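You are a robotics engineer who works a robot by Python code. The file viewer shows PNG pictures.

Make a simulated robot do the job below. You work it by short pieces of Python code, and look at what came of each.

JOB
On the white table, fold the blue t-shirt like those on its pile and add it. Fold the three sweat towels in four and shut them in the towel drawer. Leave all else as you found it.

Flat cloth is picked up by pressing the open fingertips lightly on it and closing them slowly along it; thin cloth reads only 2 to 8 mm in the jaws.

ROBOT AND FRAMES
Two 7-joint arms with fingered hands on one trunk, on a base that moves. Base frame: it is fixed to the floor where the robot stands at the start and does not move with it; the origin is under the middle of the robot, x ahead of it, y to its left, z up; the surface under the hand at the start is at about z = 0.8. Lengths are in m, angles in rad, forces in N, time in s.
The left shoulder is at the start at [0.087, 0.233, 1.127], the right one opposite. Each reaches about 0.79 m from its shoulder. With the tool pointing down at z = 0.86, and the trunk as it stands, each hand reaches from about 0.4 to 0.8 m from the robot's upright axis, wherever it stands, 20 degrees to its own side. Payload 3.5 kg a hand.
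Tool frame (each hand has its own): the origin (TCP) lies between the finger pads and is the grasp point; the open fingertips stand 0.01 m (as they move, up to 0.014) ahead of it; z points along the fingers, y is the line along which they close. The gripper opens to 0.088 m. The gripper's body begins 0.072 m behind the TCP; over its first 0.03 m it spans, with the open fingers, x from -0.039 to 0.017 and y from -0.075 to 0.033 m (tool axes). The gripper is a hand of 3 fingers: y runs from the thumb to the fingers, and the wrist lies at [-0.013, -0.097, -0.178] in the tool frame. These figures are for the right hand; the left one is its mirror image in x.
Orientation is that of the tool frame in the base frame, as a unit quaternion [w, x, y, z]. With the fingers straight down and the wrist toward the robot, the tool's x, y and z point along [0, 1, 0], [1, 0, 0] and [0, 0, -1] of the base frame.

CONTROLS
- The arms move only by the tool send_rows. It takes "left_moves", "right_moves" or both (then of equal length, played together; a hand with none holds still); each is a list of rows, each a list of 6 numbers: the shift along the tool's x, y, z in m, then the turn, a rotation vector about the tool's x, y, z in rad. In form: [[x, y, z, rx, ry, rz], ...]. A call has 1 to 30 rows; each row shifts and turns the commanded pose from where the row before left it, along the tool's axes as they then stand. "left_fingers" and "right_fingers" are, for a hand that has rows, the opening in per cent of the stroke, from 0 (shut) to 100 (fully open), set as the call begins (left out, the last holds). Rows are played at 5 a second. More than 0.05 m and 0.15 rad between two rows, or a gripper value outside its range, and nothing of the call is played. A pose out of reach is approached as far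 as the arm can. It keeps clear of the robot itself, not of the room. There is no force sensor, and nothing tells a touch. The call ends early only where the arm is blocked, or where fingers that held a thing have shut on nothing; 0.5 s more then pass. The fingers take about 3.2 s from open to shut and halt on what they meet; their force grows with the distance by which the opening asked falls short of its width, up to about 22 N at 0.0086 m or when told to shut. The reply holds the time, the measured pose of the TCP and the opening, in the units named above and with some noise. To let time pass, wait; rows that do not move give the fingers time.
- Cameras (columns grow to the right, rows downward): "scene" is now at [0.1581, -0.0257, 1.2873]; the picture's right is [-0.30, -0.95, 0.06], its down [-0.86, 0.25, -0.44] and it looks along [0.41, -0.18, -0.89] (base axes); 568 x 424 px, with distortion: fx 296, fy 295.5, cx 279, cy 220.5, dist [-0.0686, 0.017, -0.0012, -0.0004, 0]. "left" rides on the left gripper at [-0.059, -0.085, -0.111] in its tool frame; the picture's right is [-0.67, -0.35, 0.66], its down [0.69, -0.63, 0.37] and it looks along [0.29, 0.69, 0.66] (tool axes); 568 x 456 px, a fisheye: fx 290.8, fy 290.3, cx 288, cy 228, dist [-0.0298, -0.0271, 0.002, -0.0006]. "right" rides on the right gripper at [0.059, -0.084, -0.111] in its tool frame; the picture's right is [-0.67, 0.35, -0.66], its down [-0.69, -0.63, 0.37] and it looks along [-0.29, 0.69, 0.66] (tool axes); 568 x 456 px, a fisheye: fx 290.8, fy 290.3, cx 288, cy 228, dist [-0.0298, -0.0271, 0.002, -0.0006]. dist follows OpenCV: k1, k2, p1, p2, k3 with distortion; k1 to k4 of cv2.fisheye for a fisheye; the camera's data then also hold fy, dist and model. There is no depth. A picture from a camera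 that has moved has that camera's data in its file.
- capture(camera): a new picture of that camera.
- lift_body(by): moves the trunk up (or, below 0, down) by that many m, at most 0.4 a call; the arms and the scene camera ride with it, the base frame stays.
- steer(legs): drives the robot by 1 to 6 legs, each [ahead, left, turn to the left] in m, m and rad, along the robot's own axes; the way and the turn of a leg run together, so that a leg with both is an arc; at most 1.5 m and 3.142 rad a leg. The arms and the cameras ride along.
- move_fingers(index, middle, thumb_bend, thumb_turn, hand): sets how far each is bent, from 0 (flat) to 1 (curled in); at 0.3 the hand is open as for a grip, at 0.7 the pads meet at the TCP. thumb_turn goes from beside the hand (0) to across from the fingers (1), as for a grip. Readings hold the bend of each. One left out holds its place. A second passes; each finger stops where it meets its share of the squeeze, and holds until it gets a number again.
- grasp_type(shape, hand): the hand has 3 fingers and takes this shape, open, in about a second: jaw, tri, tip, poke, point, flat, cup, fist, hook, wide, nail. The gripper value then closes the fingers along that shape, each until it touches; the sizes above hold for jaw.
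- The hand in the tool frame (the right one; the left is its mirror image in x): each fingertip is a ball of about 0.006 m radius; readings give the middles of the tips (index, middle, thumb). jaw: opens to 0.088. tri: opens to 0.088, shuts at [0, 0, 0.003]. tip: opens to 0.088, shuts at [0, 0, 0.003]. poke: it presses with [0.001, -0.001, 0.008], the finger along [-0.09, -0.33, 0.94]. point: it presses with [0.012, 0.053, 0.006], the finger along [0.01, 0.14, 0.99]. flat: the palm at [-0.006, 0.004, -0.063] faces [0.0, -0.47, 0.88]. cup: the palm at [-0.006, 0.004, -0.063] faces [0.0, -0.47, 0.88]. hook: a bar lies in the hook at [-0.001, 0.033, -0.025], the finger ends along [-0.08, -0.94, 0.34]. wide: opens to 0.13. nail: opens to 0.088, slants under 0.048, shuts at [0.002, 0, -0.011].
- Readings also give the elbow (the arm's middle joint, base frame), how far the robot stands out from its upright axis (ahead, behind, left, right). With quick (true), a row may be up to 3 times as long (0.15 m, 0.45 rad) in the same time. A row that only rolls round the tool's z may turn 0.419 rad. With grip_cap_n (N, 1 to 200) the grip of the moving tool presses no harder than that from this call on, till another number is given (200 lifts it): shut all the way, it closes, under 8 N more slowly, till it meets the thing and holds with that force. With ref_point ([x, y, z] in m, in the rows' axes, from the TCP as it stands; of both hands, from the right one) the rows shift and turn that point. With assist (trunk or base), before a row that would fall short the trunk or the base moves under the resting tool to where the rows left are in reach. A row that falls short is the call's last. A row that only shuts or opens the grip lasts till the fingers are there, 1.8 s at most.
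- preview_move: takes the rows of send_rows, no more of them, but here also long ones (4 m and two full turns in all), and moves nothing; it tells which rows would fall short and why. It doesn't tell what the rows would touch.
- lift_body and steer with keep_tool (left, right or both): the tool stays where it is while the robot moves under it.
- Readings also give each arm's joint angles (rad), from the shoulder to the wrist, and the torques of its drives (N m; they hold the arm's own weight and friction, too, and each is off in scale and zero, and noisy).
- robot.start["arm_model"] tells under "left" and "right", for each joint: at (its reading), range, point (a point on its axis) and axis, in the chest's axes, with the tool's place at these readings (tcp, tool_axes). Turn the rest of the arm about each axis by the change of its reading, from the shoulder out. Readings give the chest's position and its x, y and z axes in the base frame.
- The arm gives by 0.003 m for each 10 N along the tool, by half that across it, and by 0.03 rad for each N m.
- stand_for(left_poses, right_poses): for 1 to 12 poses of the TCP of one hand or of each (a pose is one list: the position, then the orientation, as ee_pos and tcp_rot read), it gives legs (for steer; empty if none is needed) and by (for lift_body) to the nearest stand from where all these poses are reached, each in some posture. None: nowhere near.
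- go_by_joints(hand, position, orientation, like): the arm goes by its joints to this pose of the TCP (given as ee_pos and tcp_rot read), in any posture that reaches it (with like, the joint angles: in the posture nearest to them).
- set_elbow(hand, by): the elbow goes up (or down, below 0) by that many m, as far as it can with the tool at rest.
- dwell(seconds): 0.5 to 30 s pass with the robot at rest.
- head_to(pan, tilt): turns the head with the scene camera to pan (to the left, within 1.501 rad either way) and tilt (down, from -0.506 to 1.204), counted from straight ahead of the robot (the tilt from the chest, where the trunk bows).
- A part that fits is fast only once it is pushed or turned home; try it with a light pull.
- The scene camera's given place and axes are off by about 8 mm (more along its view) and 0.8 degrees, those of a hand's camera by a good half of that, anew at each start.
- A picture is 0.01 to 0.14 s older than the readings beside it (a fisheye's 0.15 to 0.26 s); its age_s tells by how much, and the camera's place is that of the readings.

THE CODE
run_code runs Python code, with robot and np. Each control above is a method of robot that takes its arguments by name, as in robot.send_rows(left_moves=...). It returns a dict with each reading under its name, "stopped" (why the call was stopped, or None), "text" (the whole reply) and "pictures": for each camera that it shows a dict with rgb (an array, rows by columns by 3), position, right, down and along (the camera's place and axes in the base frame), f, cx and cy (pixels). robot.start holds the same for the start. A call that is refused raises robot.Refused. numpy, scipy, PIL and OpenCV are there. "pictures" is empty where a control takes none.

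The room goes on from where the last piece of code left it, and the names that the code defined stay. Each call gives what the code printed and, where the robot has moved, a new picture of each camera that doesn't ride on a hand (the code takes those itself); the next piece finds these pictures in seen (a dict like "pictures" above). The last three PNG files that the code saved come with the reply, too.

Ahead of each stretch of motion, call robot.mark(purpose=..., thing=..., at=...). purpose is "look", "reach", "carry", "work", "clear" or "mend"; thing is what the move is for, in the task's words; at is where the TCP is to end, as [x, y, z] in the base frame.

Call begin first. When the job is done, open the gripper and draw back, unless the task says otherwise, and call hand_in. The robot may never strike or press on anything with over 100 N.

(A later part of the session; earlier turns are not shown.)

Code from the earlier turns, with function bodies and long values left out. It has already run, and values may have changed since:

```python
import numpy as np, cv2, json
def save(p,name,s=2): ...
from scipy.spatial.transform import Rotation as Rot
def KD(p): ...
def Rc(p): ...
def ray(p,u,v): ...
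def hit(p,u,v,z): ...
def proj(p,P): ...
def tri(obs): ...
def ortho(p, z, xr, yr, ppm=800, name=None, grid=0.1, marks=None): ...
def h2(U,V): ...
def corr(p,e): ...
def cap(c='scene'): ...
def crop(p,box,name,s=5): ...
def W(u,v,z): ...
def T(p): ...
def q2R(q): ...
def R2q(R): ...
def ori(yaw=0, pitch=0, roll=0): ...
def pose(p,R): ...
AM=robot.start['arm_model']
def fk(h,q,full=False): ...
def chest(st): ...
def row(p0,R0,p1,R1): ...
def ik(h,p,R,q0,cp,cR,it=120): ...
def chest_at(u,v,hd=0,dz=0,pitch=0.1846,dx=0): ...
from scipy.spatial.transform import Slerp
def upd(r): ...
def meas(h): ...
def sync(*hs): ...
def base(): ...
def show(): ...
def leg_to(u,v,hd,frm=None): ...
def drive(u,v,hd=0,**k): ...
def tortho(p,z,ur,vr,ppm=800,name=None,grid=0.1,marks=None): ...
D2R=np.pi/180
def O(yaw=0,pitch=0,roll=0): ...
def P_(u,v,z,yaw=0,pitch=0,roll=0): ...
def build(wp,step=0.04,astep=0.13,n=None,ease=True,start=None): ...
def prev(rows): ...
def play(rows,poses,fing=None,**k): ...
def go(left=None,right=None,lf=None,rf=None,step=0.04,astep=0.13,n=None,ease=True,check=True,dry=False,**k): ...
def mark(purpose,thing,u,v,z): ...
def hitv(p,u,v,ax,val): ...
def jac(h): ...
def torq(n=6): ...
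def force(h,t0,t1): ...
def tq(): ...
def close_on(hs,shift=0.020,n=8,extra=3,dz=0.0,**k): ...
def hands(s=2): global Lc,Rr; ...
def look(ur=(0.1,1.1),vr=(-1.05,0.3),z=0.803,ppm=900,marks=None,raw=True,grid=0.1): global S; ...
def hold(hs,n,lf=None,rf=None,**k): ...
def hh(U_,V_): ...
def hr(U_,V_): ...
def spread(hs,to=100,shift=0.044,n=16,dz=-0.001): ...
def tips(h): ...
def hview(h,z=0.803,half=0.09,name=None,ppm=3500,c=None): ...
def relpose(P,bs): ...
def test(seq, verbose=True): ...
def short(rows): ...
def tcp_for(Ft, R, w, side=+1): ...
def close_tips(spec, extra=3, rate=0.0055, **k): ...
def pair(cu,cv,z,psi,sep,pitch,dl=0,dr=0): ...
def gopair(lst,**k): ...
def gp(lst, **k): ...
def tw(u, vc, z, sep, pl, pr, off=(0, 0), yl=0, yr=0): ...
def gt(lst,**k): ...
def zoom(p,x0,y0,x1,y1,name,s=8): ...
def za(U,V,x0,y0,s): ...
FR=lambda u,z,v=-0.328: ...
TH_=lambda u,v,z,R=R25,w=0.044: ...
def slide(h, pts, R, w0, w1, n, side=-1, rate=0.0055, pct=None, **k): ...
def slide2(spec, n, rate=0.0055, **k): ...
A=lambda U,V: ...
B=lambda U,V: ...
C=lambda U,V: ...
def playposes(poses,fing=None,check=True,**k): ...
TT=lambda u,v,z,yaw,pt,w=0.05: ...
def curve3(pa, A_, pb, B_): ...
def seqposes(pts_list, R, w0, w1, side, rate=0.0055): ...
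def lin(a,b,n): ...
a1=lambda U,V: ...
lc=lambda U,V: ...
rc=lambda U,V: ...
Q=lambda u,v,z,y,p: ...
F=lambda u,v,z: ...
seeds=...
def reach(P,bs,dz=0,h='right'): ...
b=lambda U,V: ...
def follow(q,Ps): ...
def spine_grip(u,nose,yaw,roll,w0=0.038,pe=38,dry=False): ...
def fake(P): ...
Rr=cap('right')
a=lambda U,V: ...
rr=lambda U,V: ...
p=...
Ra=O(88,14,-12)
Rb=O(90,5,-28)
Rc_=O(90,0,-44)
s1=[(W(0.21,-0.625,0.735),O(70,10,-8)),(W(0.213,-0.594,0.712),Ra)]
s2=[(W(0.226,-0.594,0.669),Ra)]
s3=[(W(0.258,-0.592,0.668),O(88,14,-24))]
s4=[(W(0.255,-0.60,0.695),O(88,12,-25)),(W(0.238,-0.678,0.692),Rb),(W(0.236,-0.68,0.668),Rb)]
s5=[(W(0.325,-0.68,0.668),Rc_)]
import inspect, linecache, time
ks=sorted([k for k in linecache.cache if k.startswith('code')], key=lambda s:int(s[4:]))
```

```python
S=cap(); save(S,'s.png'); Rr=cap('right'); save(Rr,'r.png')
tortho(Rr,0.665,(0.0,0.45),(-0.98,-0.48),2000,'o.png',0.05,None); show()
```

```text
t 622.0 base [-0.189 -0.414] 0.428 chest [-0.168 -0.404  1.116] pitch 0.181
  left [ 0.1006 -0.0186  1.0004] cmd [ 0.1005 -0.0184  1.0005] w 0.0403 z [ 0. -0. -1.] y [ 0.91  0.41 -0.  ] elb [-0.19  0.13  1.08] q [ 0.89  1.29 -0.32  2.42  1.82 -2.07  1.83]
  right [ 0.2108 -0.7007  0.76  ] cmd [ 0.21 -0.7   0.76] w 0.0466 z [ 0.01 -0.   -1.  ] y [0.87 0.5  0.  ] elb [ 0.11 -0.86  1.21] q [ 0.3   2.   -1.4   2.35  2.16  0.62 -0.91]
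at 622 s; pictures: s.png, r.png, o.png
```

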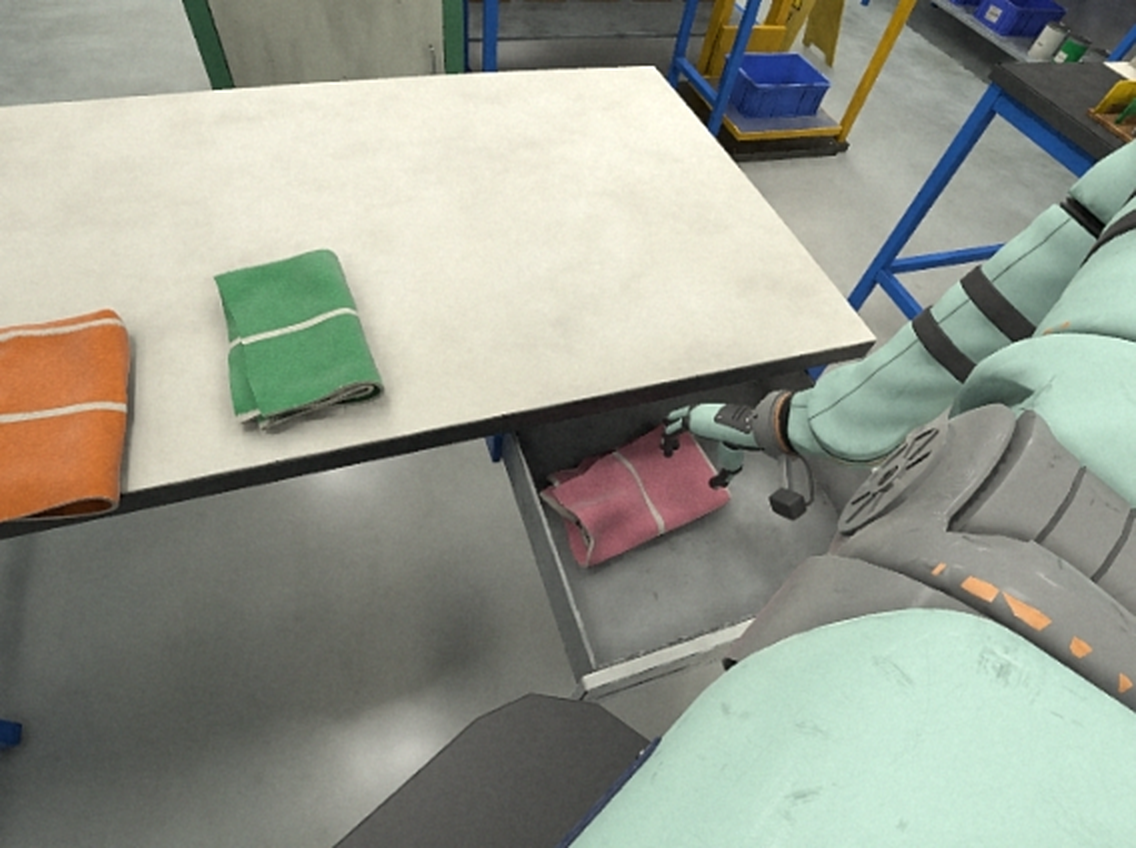

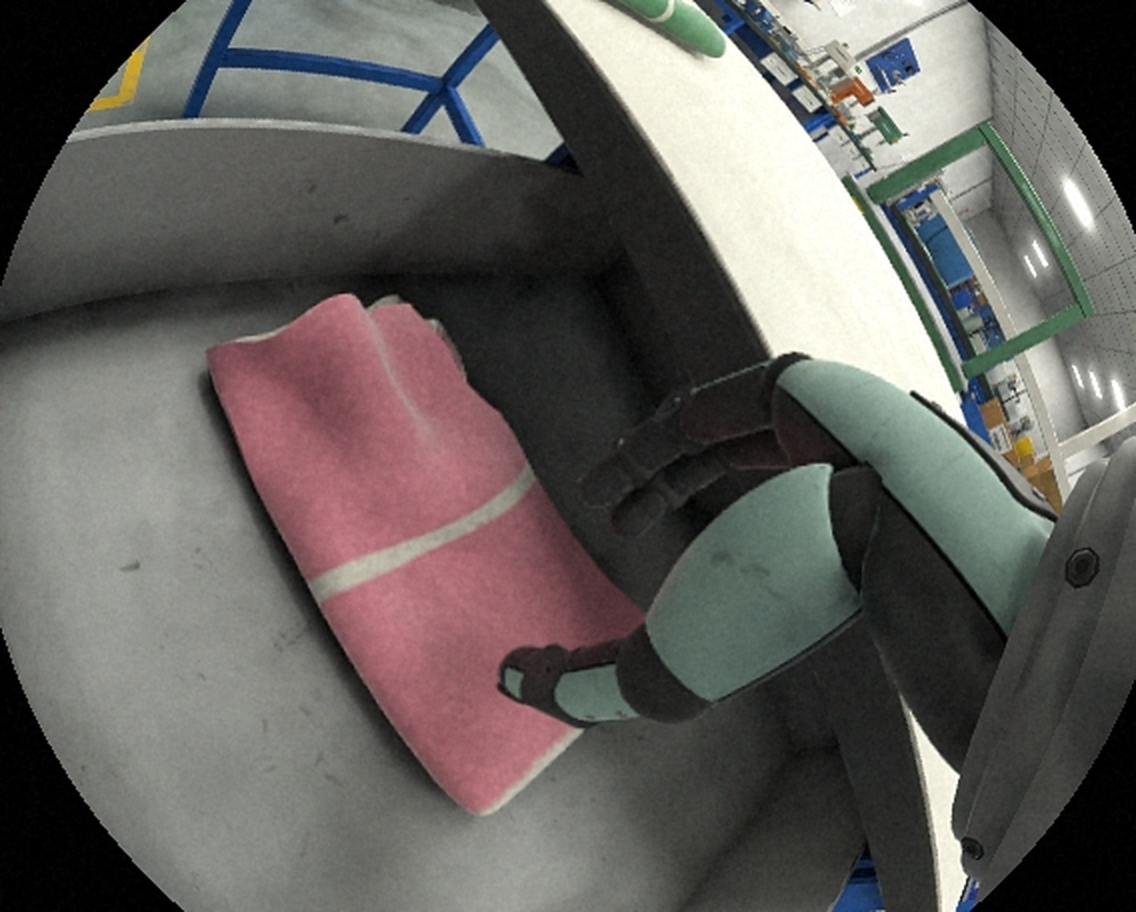

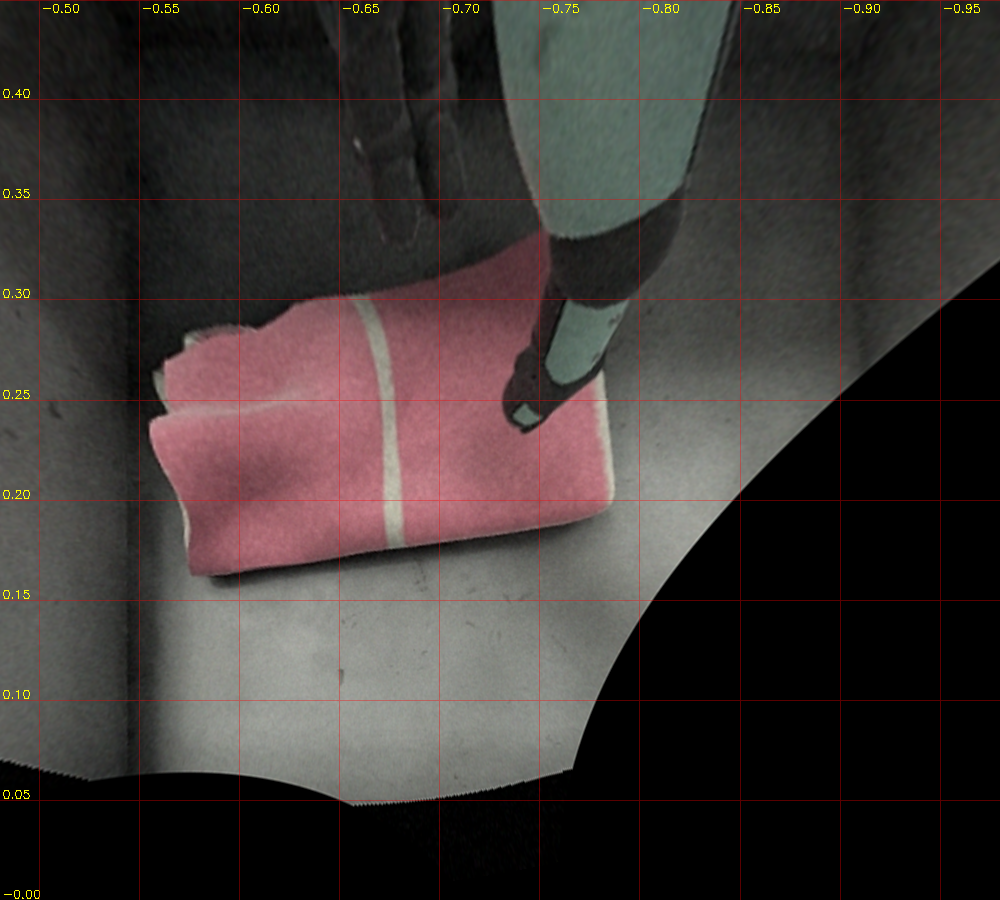

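```python
mark('work','pink sweat towel',0.258,-0.592,0.668)
r=go(right=s1,rf=0,step=0.02,n=8,grip_cap_n=13)
t0=tq()
r=go(right=s2,step=0.012)
print(force('right',t0,tq()).round(1))
r=go(right=s3,step=0.012)
print(force('right',t0,tq()).round(1))
show(); Rr=cap('right'); save(Rr,'r.png'); S=cap(); crop(S,(245,175,435,330),'a.png',6)
```

```text
[-1.1 -0.   1.8]
[-2.3 -1.5  4.5]
t 627.1 base [-0.189 -0.414] 0.428 chest [-0.168 -0.404  1.116] pitch 0.18
  left [ 0.1003 -0.0184  1.0004] cmd [ 0.1005 -0.0184  1.0005] w 0.0403 z [ 0. -0. -1.] y [ 0.91  0.41 -0.  ] elb [-0.19  0.13  1.08] q [ 0.89  1.29 -0.32  2.42  1.82 -2.07  1.83]
  right [ 0.2592 -0.5938  0.6691] cmd [ 0.258 -0.592  0.668] w 0.0 z [ 0.42  0.2  -0.89] y [0.04 0.97 0.24] elb [ 0.13 -0.86  1.06] q [ 0.27  1.49 -1.21  1.88  1.07  0.45 -0.83]
at 627 s; pictures: scene, r.png, a.png
```

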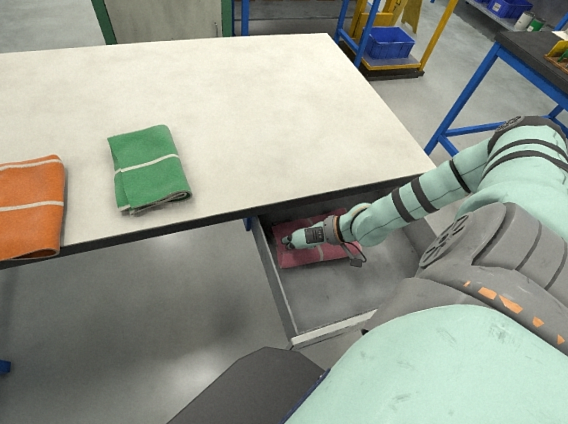

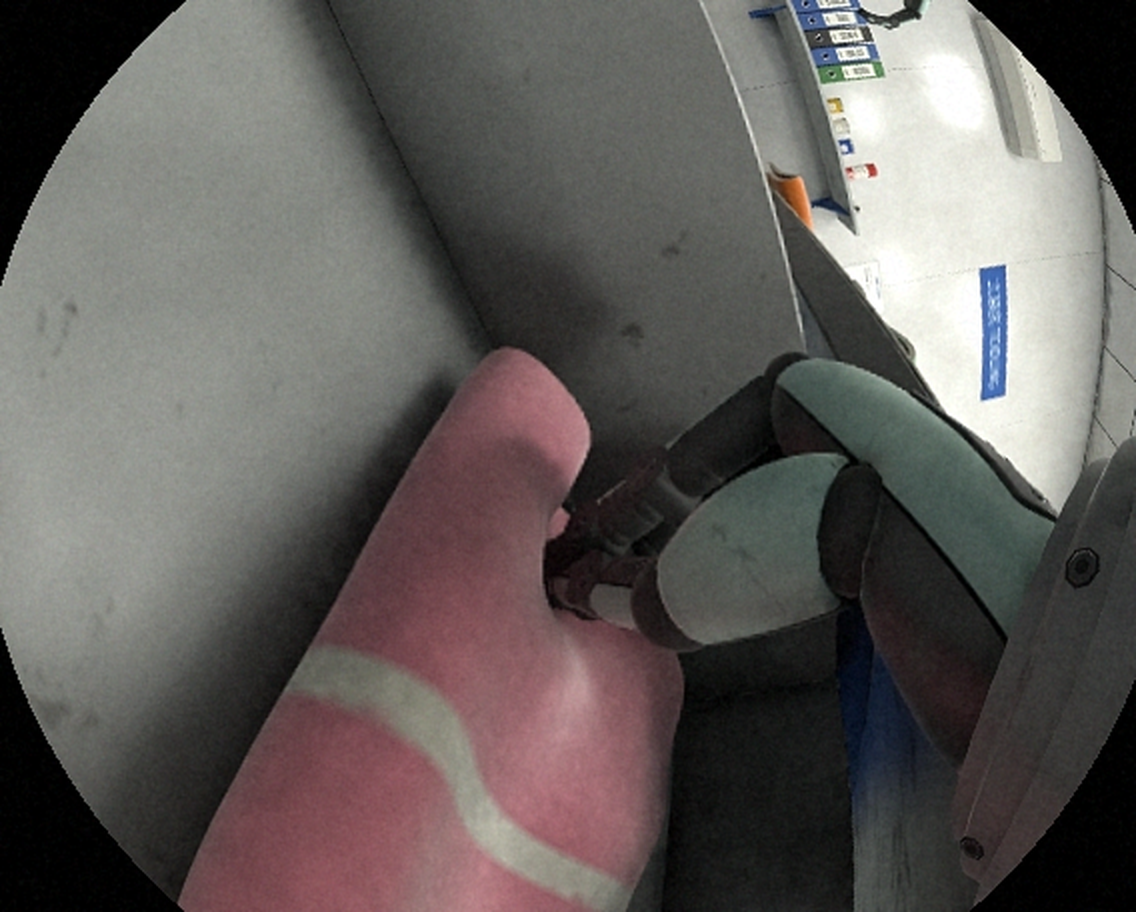

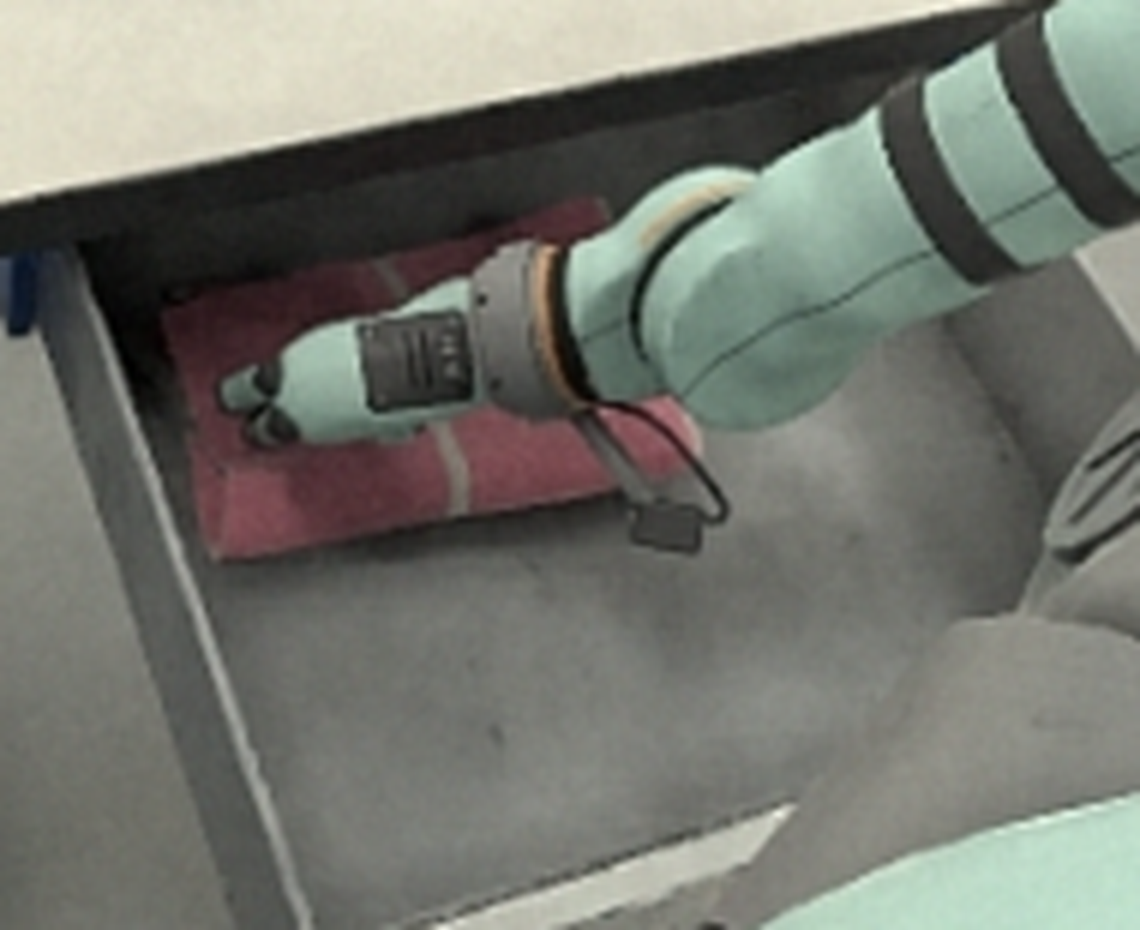

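```python
mark('reach','pink sweat towel',0.238,-0.678,0.692)
r=go(right=[(W(0.255,-0.60,0.70),O(88,12,-25)),(W(0.238,-0.678,0.70),Rb)],step=0.02)
show(); Rr=cap('right'); save(Rr,'r.png'); S=cap(); crop(S,(245,175,435,330),'a.png',6)
tortho(S,0.665,(0.0,0.45),(-0.98,-0.48),2000,'o.png',0.05,None)
```

```text
t 629.1 base [-0.189 -0.414] 0.428 chest [-0.168 -0.404  1.116] pitch 0.181
  left [ 0.1007 -0.0186  1.0004] cmd [ 0.1005 -0.0184  1.0005] w 0.0403 z [-0. -0. -1.] y [ 0.91  0.41 -0.  ] elb [-0.19  0.13  1.08] q [ 0.89  1.29 -0.32  2.42  1.82 -2.07  1.83]
  right [ 0.2387 -0.6794  0.7008] cmd [ 0.238 -0.678  0.7  ] w 0.0 z [ 0.47  0.07 -0.88] y [0.   1.   0.09] elb [ 0.11 -0.87  1.13] q [ 0.1   1.72 -1.18  1.98  1.07  0.56 -0.97]
at 629 s; pictures: scene, r.png, a.png, o.png
```

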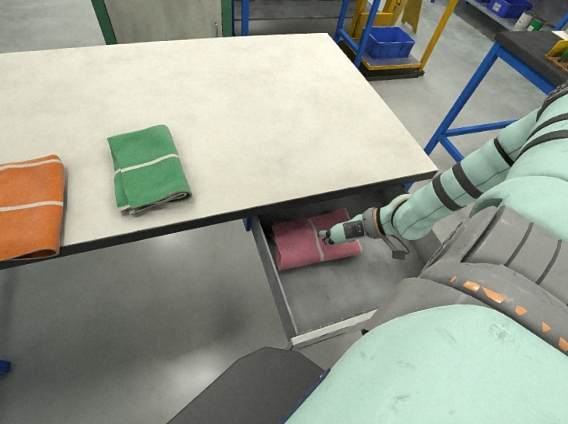

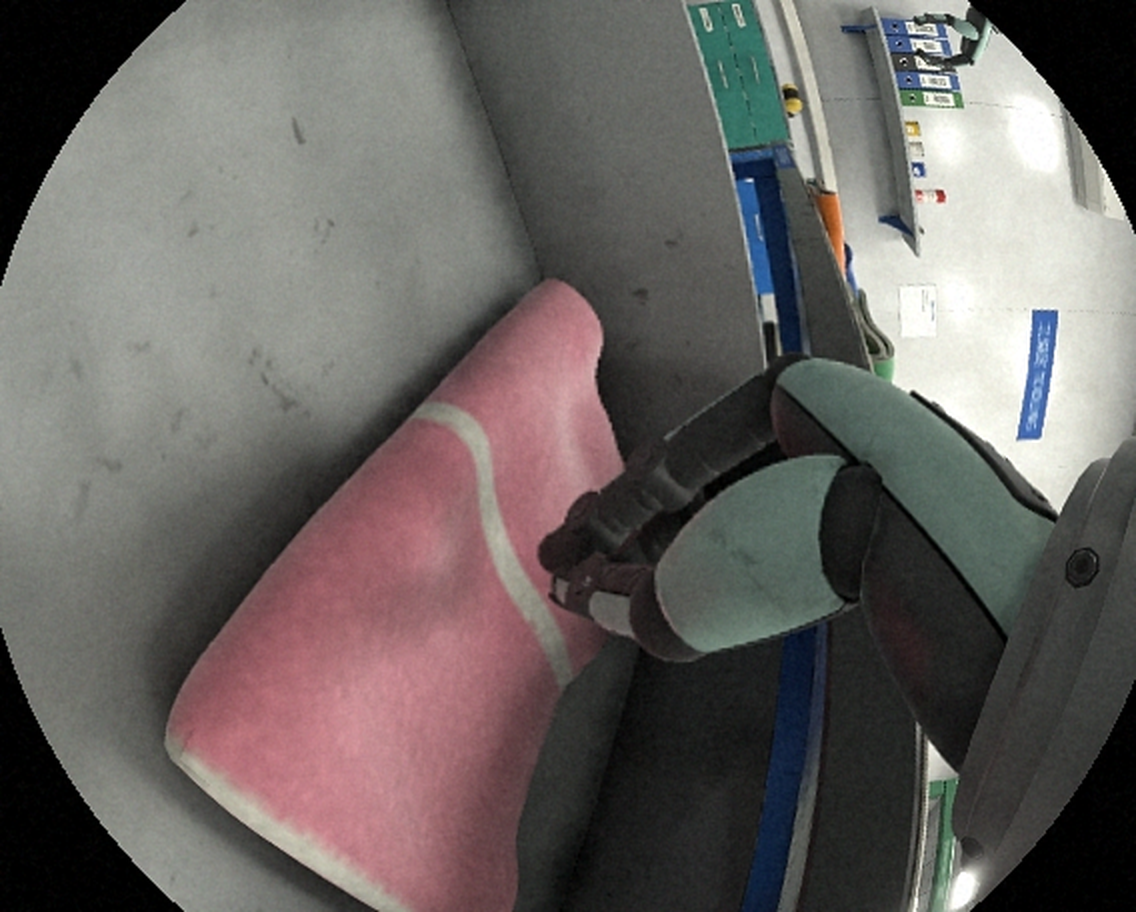

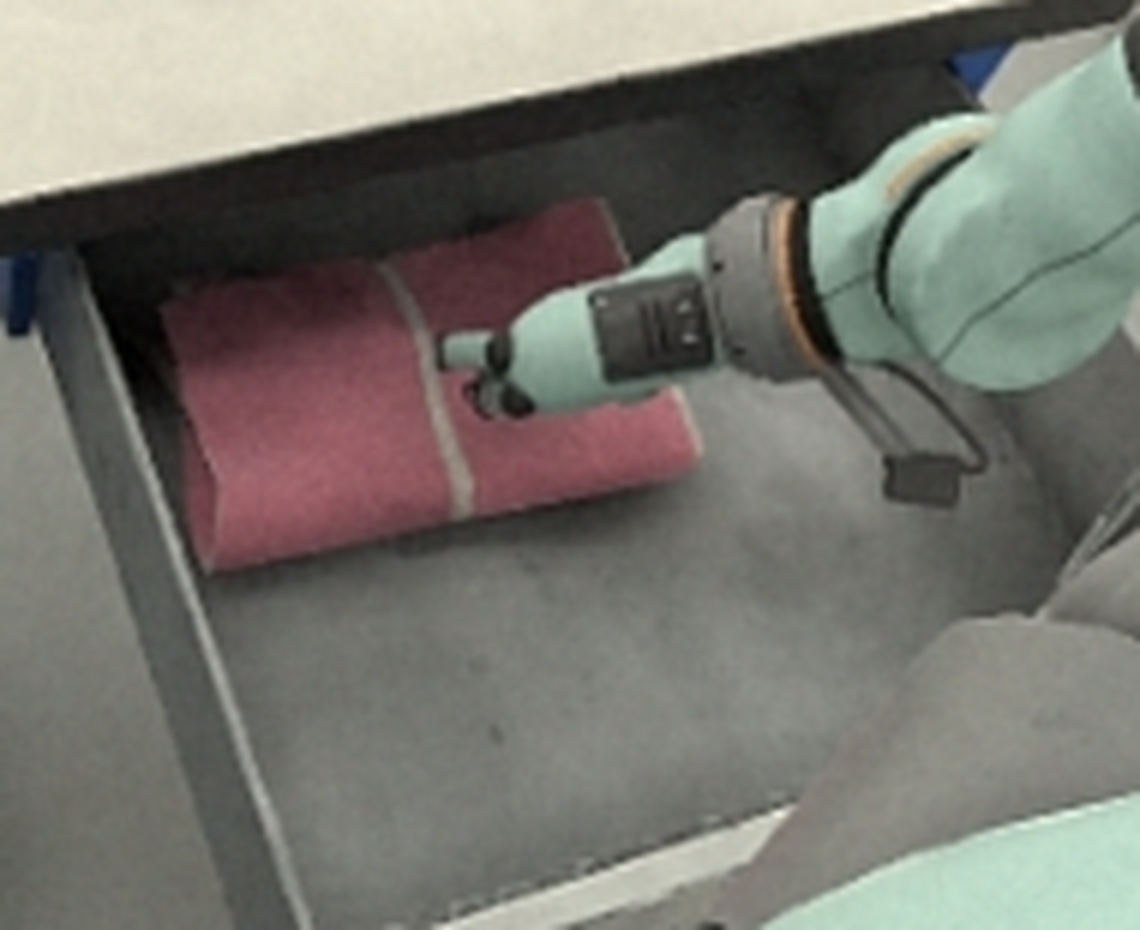

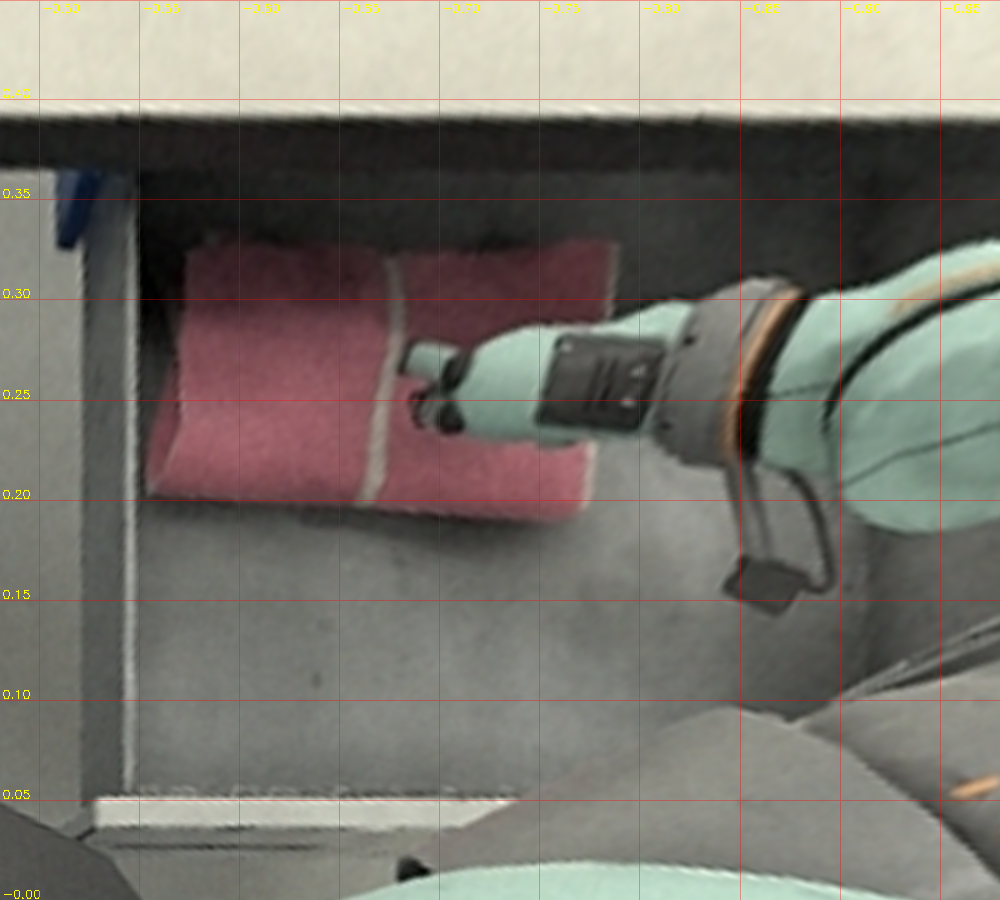

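```python
mark('work','pink sweat towel',0.326,-0.676,0.668)
t0=tq()
r=go(right=[(W(0.232,-0.676,0.6675),Rb)],step=0.012)
print(force('right',t0,tq()).round(1))
r=go(right=[(W(0.326,-0.676,0.6675),O(90,0,-45))],step=0.012)
print(force('right',t0,tq()).round(1))
show(); Rr=cap('right'); save(Rr,'r.png'); S=cap(); crop(S,(245,175,435,330),'a.png',6)
tortho(S,0.665,(0.0,0.45),(-0.98,-0.48),2000,'o.png',0.05,None)
```

```text
[-0.5 -0.2  2.3]
[-1.2  0.1  1.5]
t 633.2 base [-0.189 -0.414] 0.428 chest [-0.168 -0.404  1.116] pitch 0.181
  left [ 0.1003 -0.0184  1.0005] cmd [ 0.1005 -0.0184  1.0005] w 0.0403 z [ 0. -0. -1.] y [ 0.91  0.41 -0.  ] elb [-0.19  0.13  1.08] q [ 0.89  1.29 -0.32  2.42  1.82 -2.07  1.83]
  right [ 0.3266 -0.6773  0.6688] cmd [ 0.326  -0.676   0.6675] w 0.0 z [ 0.71 -0.01 -0.71] y [ 0.01  1.   -0.  ] elb [ 0.11 -0.87  1.06] q [ 0.13  1.5  -1.06  1.74  1.26  0.53 -1.35]
at 634 s; pictures: scene, r.png, a.png, o.png
```

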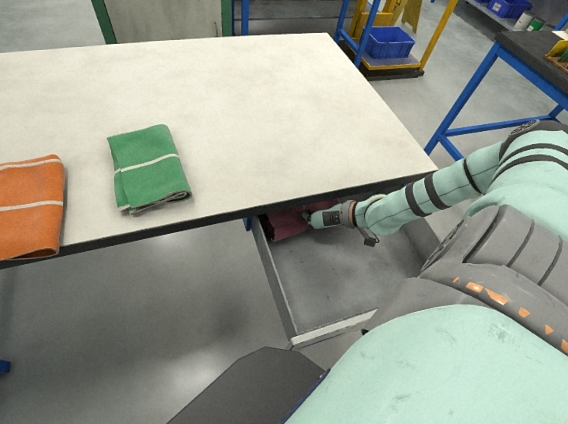

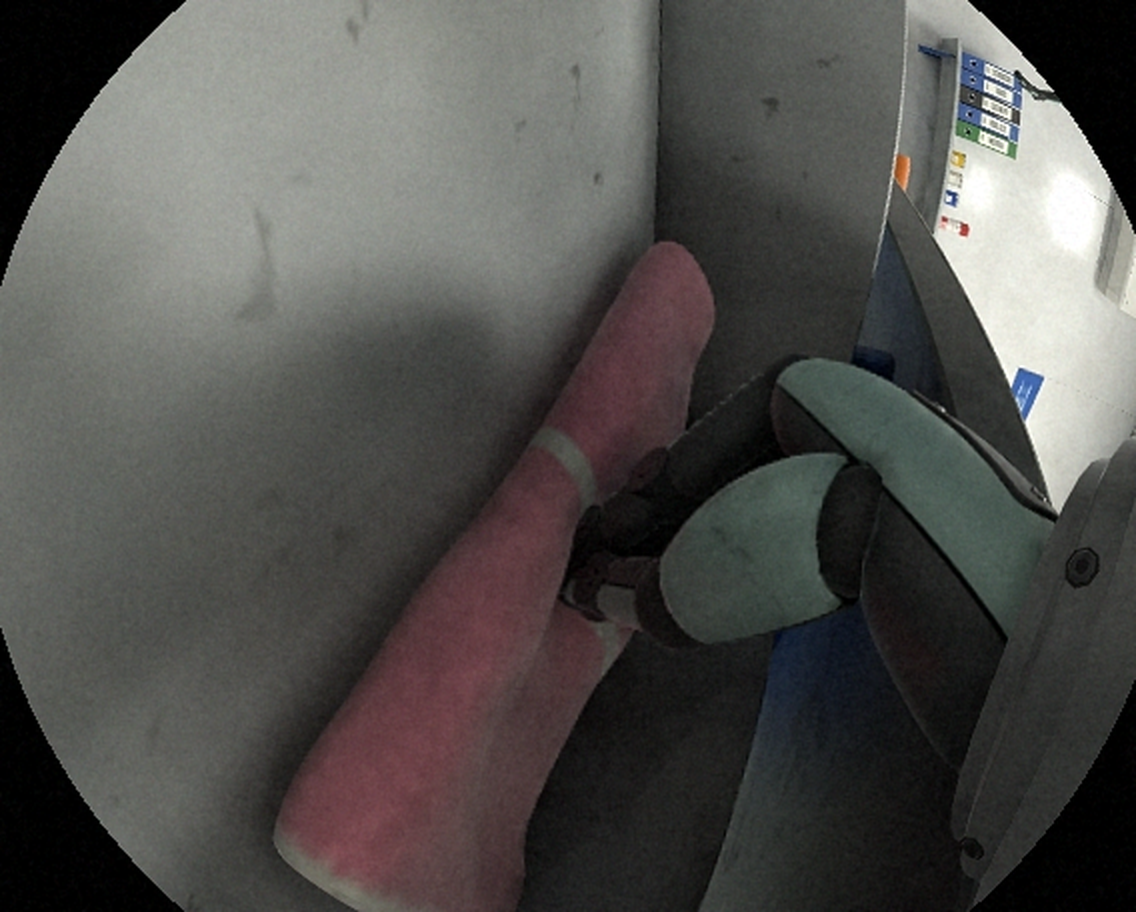

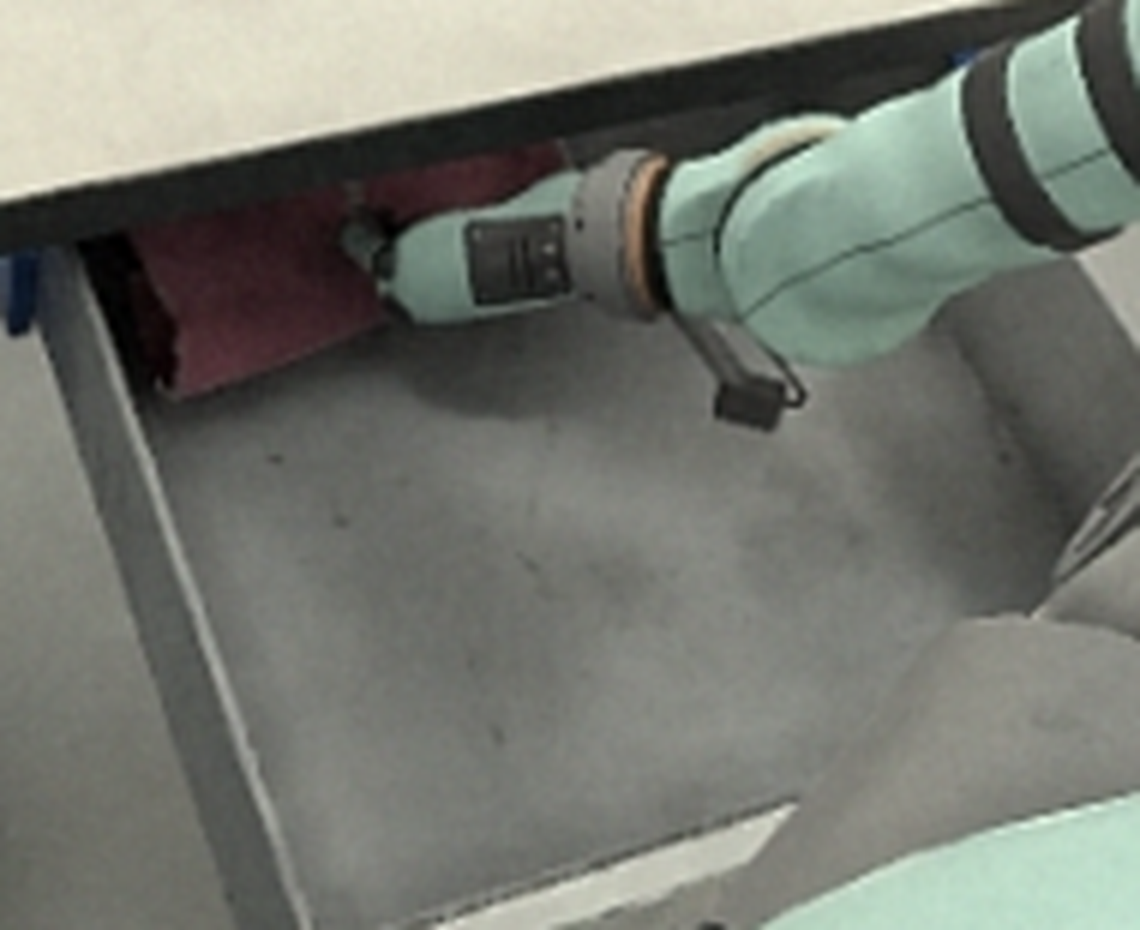

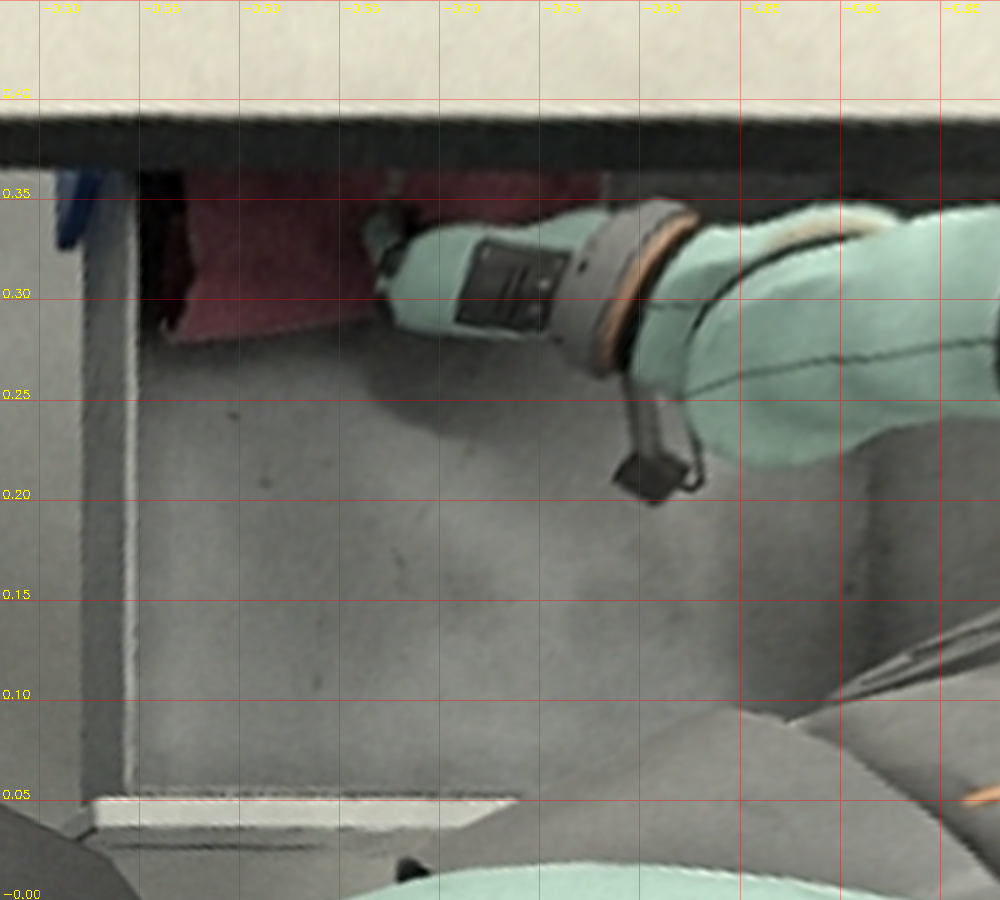

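```python
def ikc(h,p,R,q0,cp,cR,it=40,kn=0.15):
    m=AM[h]; lo,hi=np.array(m['range']).T; q=np.array(q0,float); mid=(lo+hi)/2; half=(hi-lo)/2
    pc=cR.T@(p-cp); Rc_=cR.T@R
    for i in range(it):
        pt,Rt,ps,ax=fk(h,q,True)
        e=np.concatenate([pc-pt,0.3*Rot.from_matrix(Rc_@Rt.T).as_rotvec()])
        if np.linalg.norm(e)<5e-4 and i>=4: break
        J=np.concatenate([np.cross(ax,pt-ps).T,0.3*ax.T])
        Jp=J.T@np.linalg.inv(J@J.T+3e-4*np.eye(6)); x=(q-mid)/half; g=-x**5*half; g[3]=0
        dq=Jp@e+(kn*(np.eye(7)-Jp@J)@g if i<4 else 0)
        q=np.clip(q+dq*min(1,0.3/max(1e-9,np.abs(dq).max())),lo+0.02,hi-0.02)
    return q,float(np.linalg.norm(e)),cp+cR@ps[3]
def pathscan(path,bs,q0,dz=0,verbose=False):
    cp,cR=chest_at(bs[0],bs[1],bs[2]*D2R,dz); lo,hi=np.array(AM['right']['range']).T
    q,e,el=ik('right',*path[0],q0,cp,cR); worst=0; mm=9
    for P in path:
        q,e,el=ikc('right',*P,q,cp,cR); mg=np.minimum(q-lo,hi-q); mg[3]=min(hi[3]-q[3]+0.1,q[3]-0.35)
        worst=max(worst,e); mm=min(mm,mg.min())
        if verbose: print(T(P[0]).round(3),q.round(2),round(e,4),T(el).round(2))
    return worst,mm
def tpath(uf,vf,uc,vend):
    return [P_(uf,vf,0.88,0,-20),P_(uf-0.01,vf,0.815,0,-35),P_(uf-0.03,vf,0.89,0,-25),P_(uf-0.08,vf,0.98,0,-15),P_(uf-0.15,vf-0.02,1.02,-10,-10),
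      P_(0.30,(vf-0.44)/2,1.03,-45,-10),P_(uc+0.02,-0.44,0.96,-75,-15),P_(uc,-0.47,0.87,-90,-20,8),P_(uc,-0.55,0.83,-90,-22,8),P_(uc,-0.65,0.76,-90,-24,8),P_(uc,vend,0.672,-90,-25,8)]
PG=tpath(0.555,-0.32,0.21,-0.77); PO=tpath(0.51,-0.09,0.12,-0.77)
t_=time.time(); res=[]
for hd in (-35,-20,-5):
  for bu in (-0.08,-0.03,0.02):
    for bv in (-0.12,-0.06,0.0,0.06):
        a=pathscan(PG,(bu,bv,hd),seeds[1]); b=pathscan(PO,(bu,bv,hd),seeds[1]); res.append((hd,bu,bv,a,b))
        print(hd,bu,bv,np.round(a,3),np.round(b,3))
print(time.time()-t_)
```

```text
-35 -0.08 -0.12 [ 1.398 -0.295] [0.18 0.02]
-35 -0.08 -0.06 [ 1.284 -0.295] [0.158 0.005]
-35 -0.08 0.0 [ 1.07  -0.295] [ 1.079 -0.295]
-35 -0.08 0.06 [ 0.986 -0.295] [ 1.319 -0.295]
-35 -0.03 -0.12 [ 1.444 -0.295] [ 0.181 -0.295]
-35 -0.03 -0.06 [ 1.244 -0.295] [ 0.146 -0.125]
-35 -0.03 0.0 [ 1.23  -0.295] [ 0.066 -0.154]
-35 -0.03 0.06 [ 1.211 -0.295] [ 1.399 -0.295]
-35 0.02 -0.12 [ 1.353 -0.295] [0.194 0.02 ]
-35 0.02 -0.06 [ 1.332 -0.295] [ 1.324 -0.295]
-35 0.02 0.0 [ 1.27  -0.295] [ 0.043 -0.136]
-35 0.02 0.06 [ 0.074 -0.295] [ 0.046 -0.199]
-20 -0.08 -0.12 [ 0.95  -0.295] [ 1.418 -0.295]
-20 -0.08 -0.06 [ 0.941 -0.295] [ 0.054 -0.159]
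-20 -0.08 0.0 [ 1.155 -0.295] [ 1.4   -0.295]
-20 -0.08 0.06 [0.079 0.005] [ 1.453 -0.295]
-20 -0.03 -0.12 [0.085 0.006] [ 1.296 -0.295]
-20 -0.03 -0.06 [0.016 0.   ] [ 0.125 -0.159]
-20 -0.03 0.0 [ 0.02  -0.155] [0.06 0.12]
-20 -0.03 0.06 [ 1.2   -0.295] [0.035 0.005]
-20 0.02 -0.12 [0.105 0.02 ] [0.299 0.02 ]
-20 0.02 -0.06 [0.072 0.02 ] [0.177 0.02 ]
-20 0.02 0.0 [0.008 0.12 ] [0.108 0.12 ]
-20 0.02 0.06 [ 0.047 -0.272] [0.026 0.017]
-5 -0.08 -0.12 [ 1.267 -0.295] [ 0.201 -0.019]
-5 -0.08 -0.06 [ 1.175 -0.295] [0.127 0.035]
-5 -0.08 0.0 [ 1.147 -0.295] [0.065 0.02 ]
-5 -0.08 0.06 [ 0.064 -0.295] [0.034 0.059]
-5 -0.03 -0.12 [0.115 0.02 ] [0.263 0.02 ]
-5 -0.03 -0.06 [0.088 0.071] [0.162 0.02 ]
-5 -0.03 0.0 [0.013 0.12 ] [0.08 0.02]
-5 -0.03 0.06 [ 0.045 -0.233] [ 0.036 -0.209]
-5 0.02 -0.12 [0.278 0.02 ] [0.296 0.02 ]
-5 0.02 -0.06 [0.168 0.021] [0.287 0.02 ]
-5 0.02 0.0 [0.076 0.02 ] [0.102 0.02 ]
-5 0.02 0.06 [0.035 0.005] [0.095 0.02 ]
7.451239585876465
at 634 s; pictures: none, as the robot has not moved
```

```python
WR=np.array([-0.013,-0.097,-0.178])
def shoulder(bs,dz=0):
    cp,cR=chest_at(bs[0],bs[1],bs[2]*D2R,dz); return cp+cR@np.array([0.036,-0.238,0.02])
def dense(path,k=3):
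    out=[path[0]]
    for a,b in zip(path[:-1],path[1:]):
        sl=Slerp([0,1],Rot.from_matrix([a[1],b[1]]))
        out+=[(a[0]+(b[0]-a[0])*t,sl(t).as_matrix()) for t in np.arange(1,k+1)/k]
    return out
def pathscan(path,bs,q0,dz=0,verbose=False,k=2):
    cp,cR=chest_at(bs[0],bs[1],bs[2]*D2R,dz); lo,hi=np.array(AM['right']['range']).T
    q=q0; worst=0; mm=9; sh=shoulder(bs,dz); ds=[]
    for i,P in enumerate(dense(path,k)):
        q,e,el=ik('right',*P,q,cp,cR,it=60)
        if e<1e-3:
            q2,e2,el2=ikc('right',*P,q,cp,cR,it=12)
            if e2<1e-3: q,e,el=q2,e2,el2
        mg=np.minimum(q-lo,hi-q); mg[3]=9; d=np.linalg.norm(P[0]+P[1]@WR-sh); ds.append(d)
        worst=max(worst,e); mm=min(mm,mg.min())
        if verbose and i%k==0: print(T(P[0]).round(3),q.round(2),round(e,4),T(el).round(2),round(d,3))
    return worst,mm,min(ds),max(ds)
def tpath(uf,vf,uc,vend,ro):
    return [P_(uf,vf,0.88,0,-20),P_(uf-0.01,vf,0.815,0,-35),P_(uf-0.03,vf,0.89,0,-28),P_(uf-0.08,vf,0.98,-5,-25),P_(uf-0.14,vf-0.04,1.02,-15,-25),
      P_(0.31,-0.37,1.02,-50,-28),P_(uc+0.03,-0.46,0.97,-78,-32,ro/2),P_(uc,-0.49,0.90,-90,-35,ro),P_(uc,-0.56,0.845,-90,-30,ro),P_(uc,-0.65,0.77,-90,-25,ro),P_(uc,vend,0.672,-90,-18,ro)]
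PG=tpath(0.555,-0.32,0.21,-0.765,6); PO=tpath(0.51,-0.09,0.125,-0.78,0)
for hd in (-30,-15,0):
  for su in (-0.02,0.02,0.06):
    for sv in (-0.26,-0.23,-0.20):
        off=T(shoulder((0,0,hd))); bs=(su-off[0],sv-off[1],hd)
        a=pathscan(PG,bs,seeds[1]); b=pathscan(PO,bs,seeds[1])
        print(np.round(bs,3),np.round(a,3),np.round(b,3))
```

```text
[  0.042  -0.016 -30.   ] [0.    0.481 0.321 0.602] [0.    0.167 0.274 0.576]
[  0.042   0.014 -30.   ] [0.    0.496 0.344 0.607] [0.    0.238 0.298 0.588]
[  0.042   0.044 -30.   ] [0.202 0.243 0.367 0.619] [0.01  0.333 0.323 0.614]
[  0.082  -0.016 -30.   ] [0.    0.525 0.295 0.563] [0.002 0.226 0.252 0.554]
[  0.082   0.014 -30.   ] [0.    0.531 0.318 0.582] [0.    0.198 0.278 0.58 ]
[  0.082   0.044 -30.   ] [0.004 0.537 0.338 0.608] [0.004 0.375 0.305 0.607]
[  0.122  -0.016 -30.   ] [0.    0.472 0.27  0.547] [0.011 0.03  0.235 0.549]
[  0.122   0.014 -30.   ] [0.    0.481 0.289 0.572] [0.18  0.03  0.263 0.575]
[  0.122   0.044 -30.   ] [0.    0.501 0.311 0.599] [0.179 0.03  0.287 0.602]
[ -0.023  -0.009 -15.   ] [0.    0.515 0.321 0.602] [0.    0.283 0.274 0.576]
[ -0.023   0.021 -15.   ] [0.    0.512 0.344 0.607] [0.    0.288 0.298 0.588]
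[ -0.023   0.051 -15.   ] [0.199 0.244 0.367 0.619] [0.012 0.301 0.323 0.614]
[  0.017  -0.009 -15.   ] [0.    0.379 0.295 0.563] [0.001 0.12  0.252 0.554]
[  0.017   0.021 -15.   ] [0.    0.382 0.318 0.582] [0.    0.142 0.278 0.58 ]
[  0.017   0.051 -15.   ] [0.006 0.396 0.338 0.608] [0.006 0.165 0.305 0.607]
[  0.057  -0.009 -15.   ] [0.    0.241 0.27  0.547] [0.178 0.03  0.235 0.549]
[  0.057   0.021 -15.   ] [0.    0.254 0.289 0.572] [0.007 0.03  0.263 0.575]
[  0.057   0.051 -15.   ] [0.    0.271 0.311 0.599] [0.002 0.03  0.287 0.602]
[-0.088 -0.018  0.   ] [0.    0.286 0.321 0.602] [0.    0.051 0.274 0.576]
[-0.088  0.012  0.   ] [0.    0.288 0.344 0.607] [0.    0.057 0.298 0.588]
[-0.088  0.042  0.   ] [0.196 0.248 0.367 0.619] [0.014 0.073 0.323 0.614]
[-0.048 -0.018  0.   ] [0.    0.162 0.295 0.563] [0.026 0.03  0.252 0.554]
[-0.048  0.012  0.   ] [0.    0.162 0.318 0.582] [0.024 0.03  0.278 0.58 ]
[-0.048  0.042  0.   ] [0.008 0.174 0.338 0.608] [0.022 0.027 0.305 0.607]
[-0.008 -0.018  0.   ] [0.002 0.03  0.27  0.547] [0.058 0.03  0.235 0.549]
[-0.008  0.012  0.   ] [0.    0.031 0.289 0.572] [0.058 0.03  0.263 0.575]
[-0.008  0.042  0.   ] [0.    0.051 0.311 0.599] [0.055 0.03  0.287 0.602]
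at 634 s; pictures: none, as the robot has not moved
```

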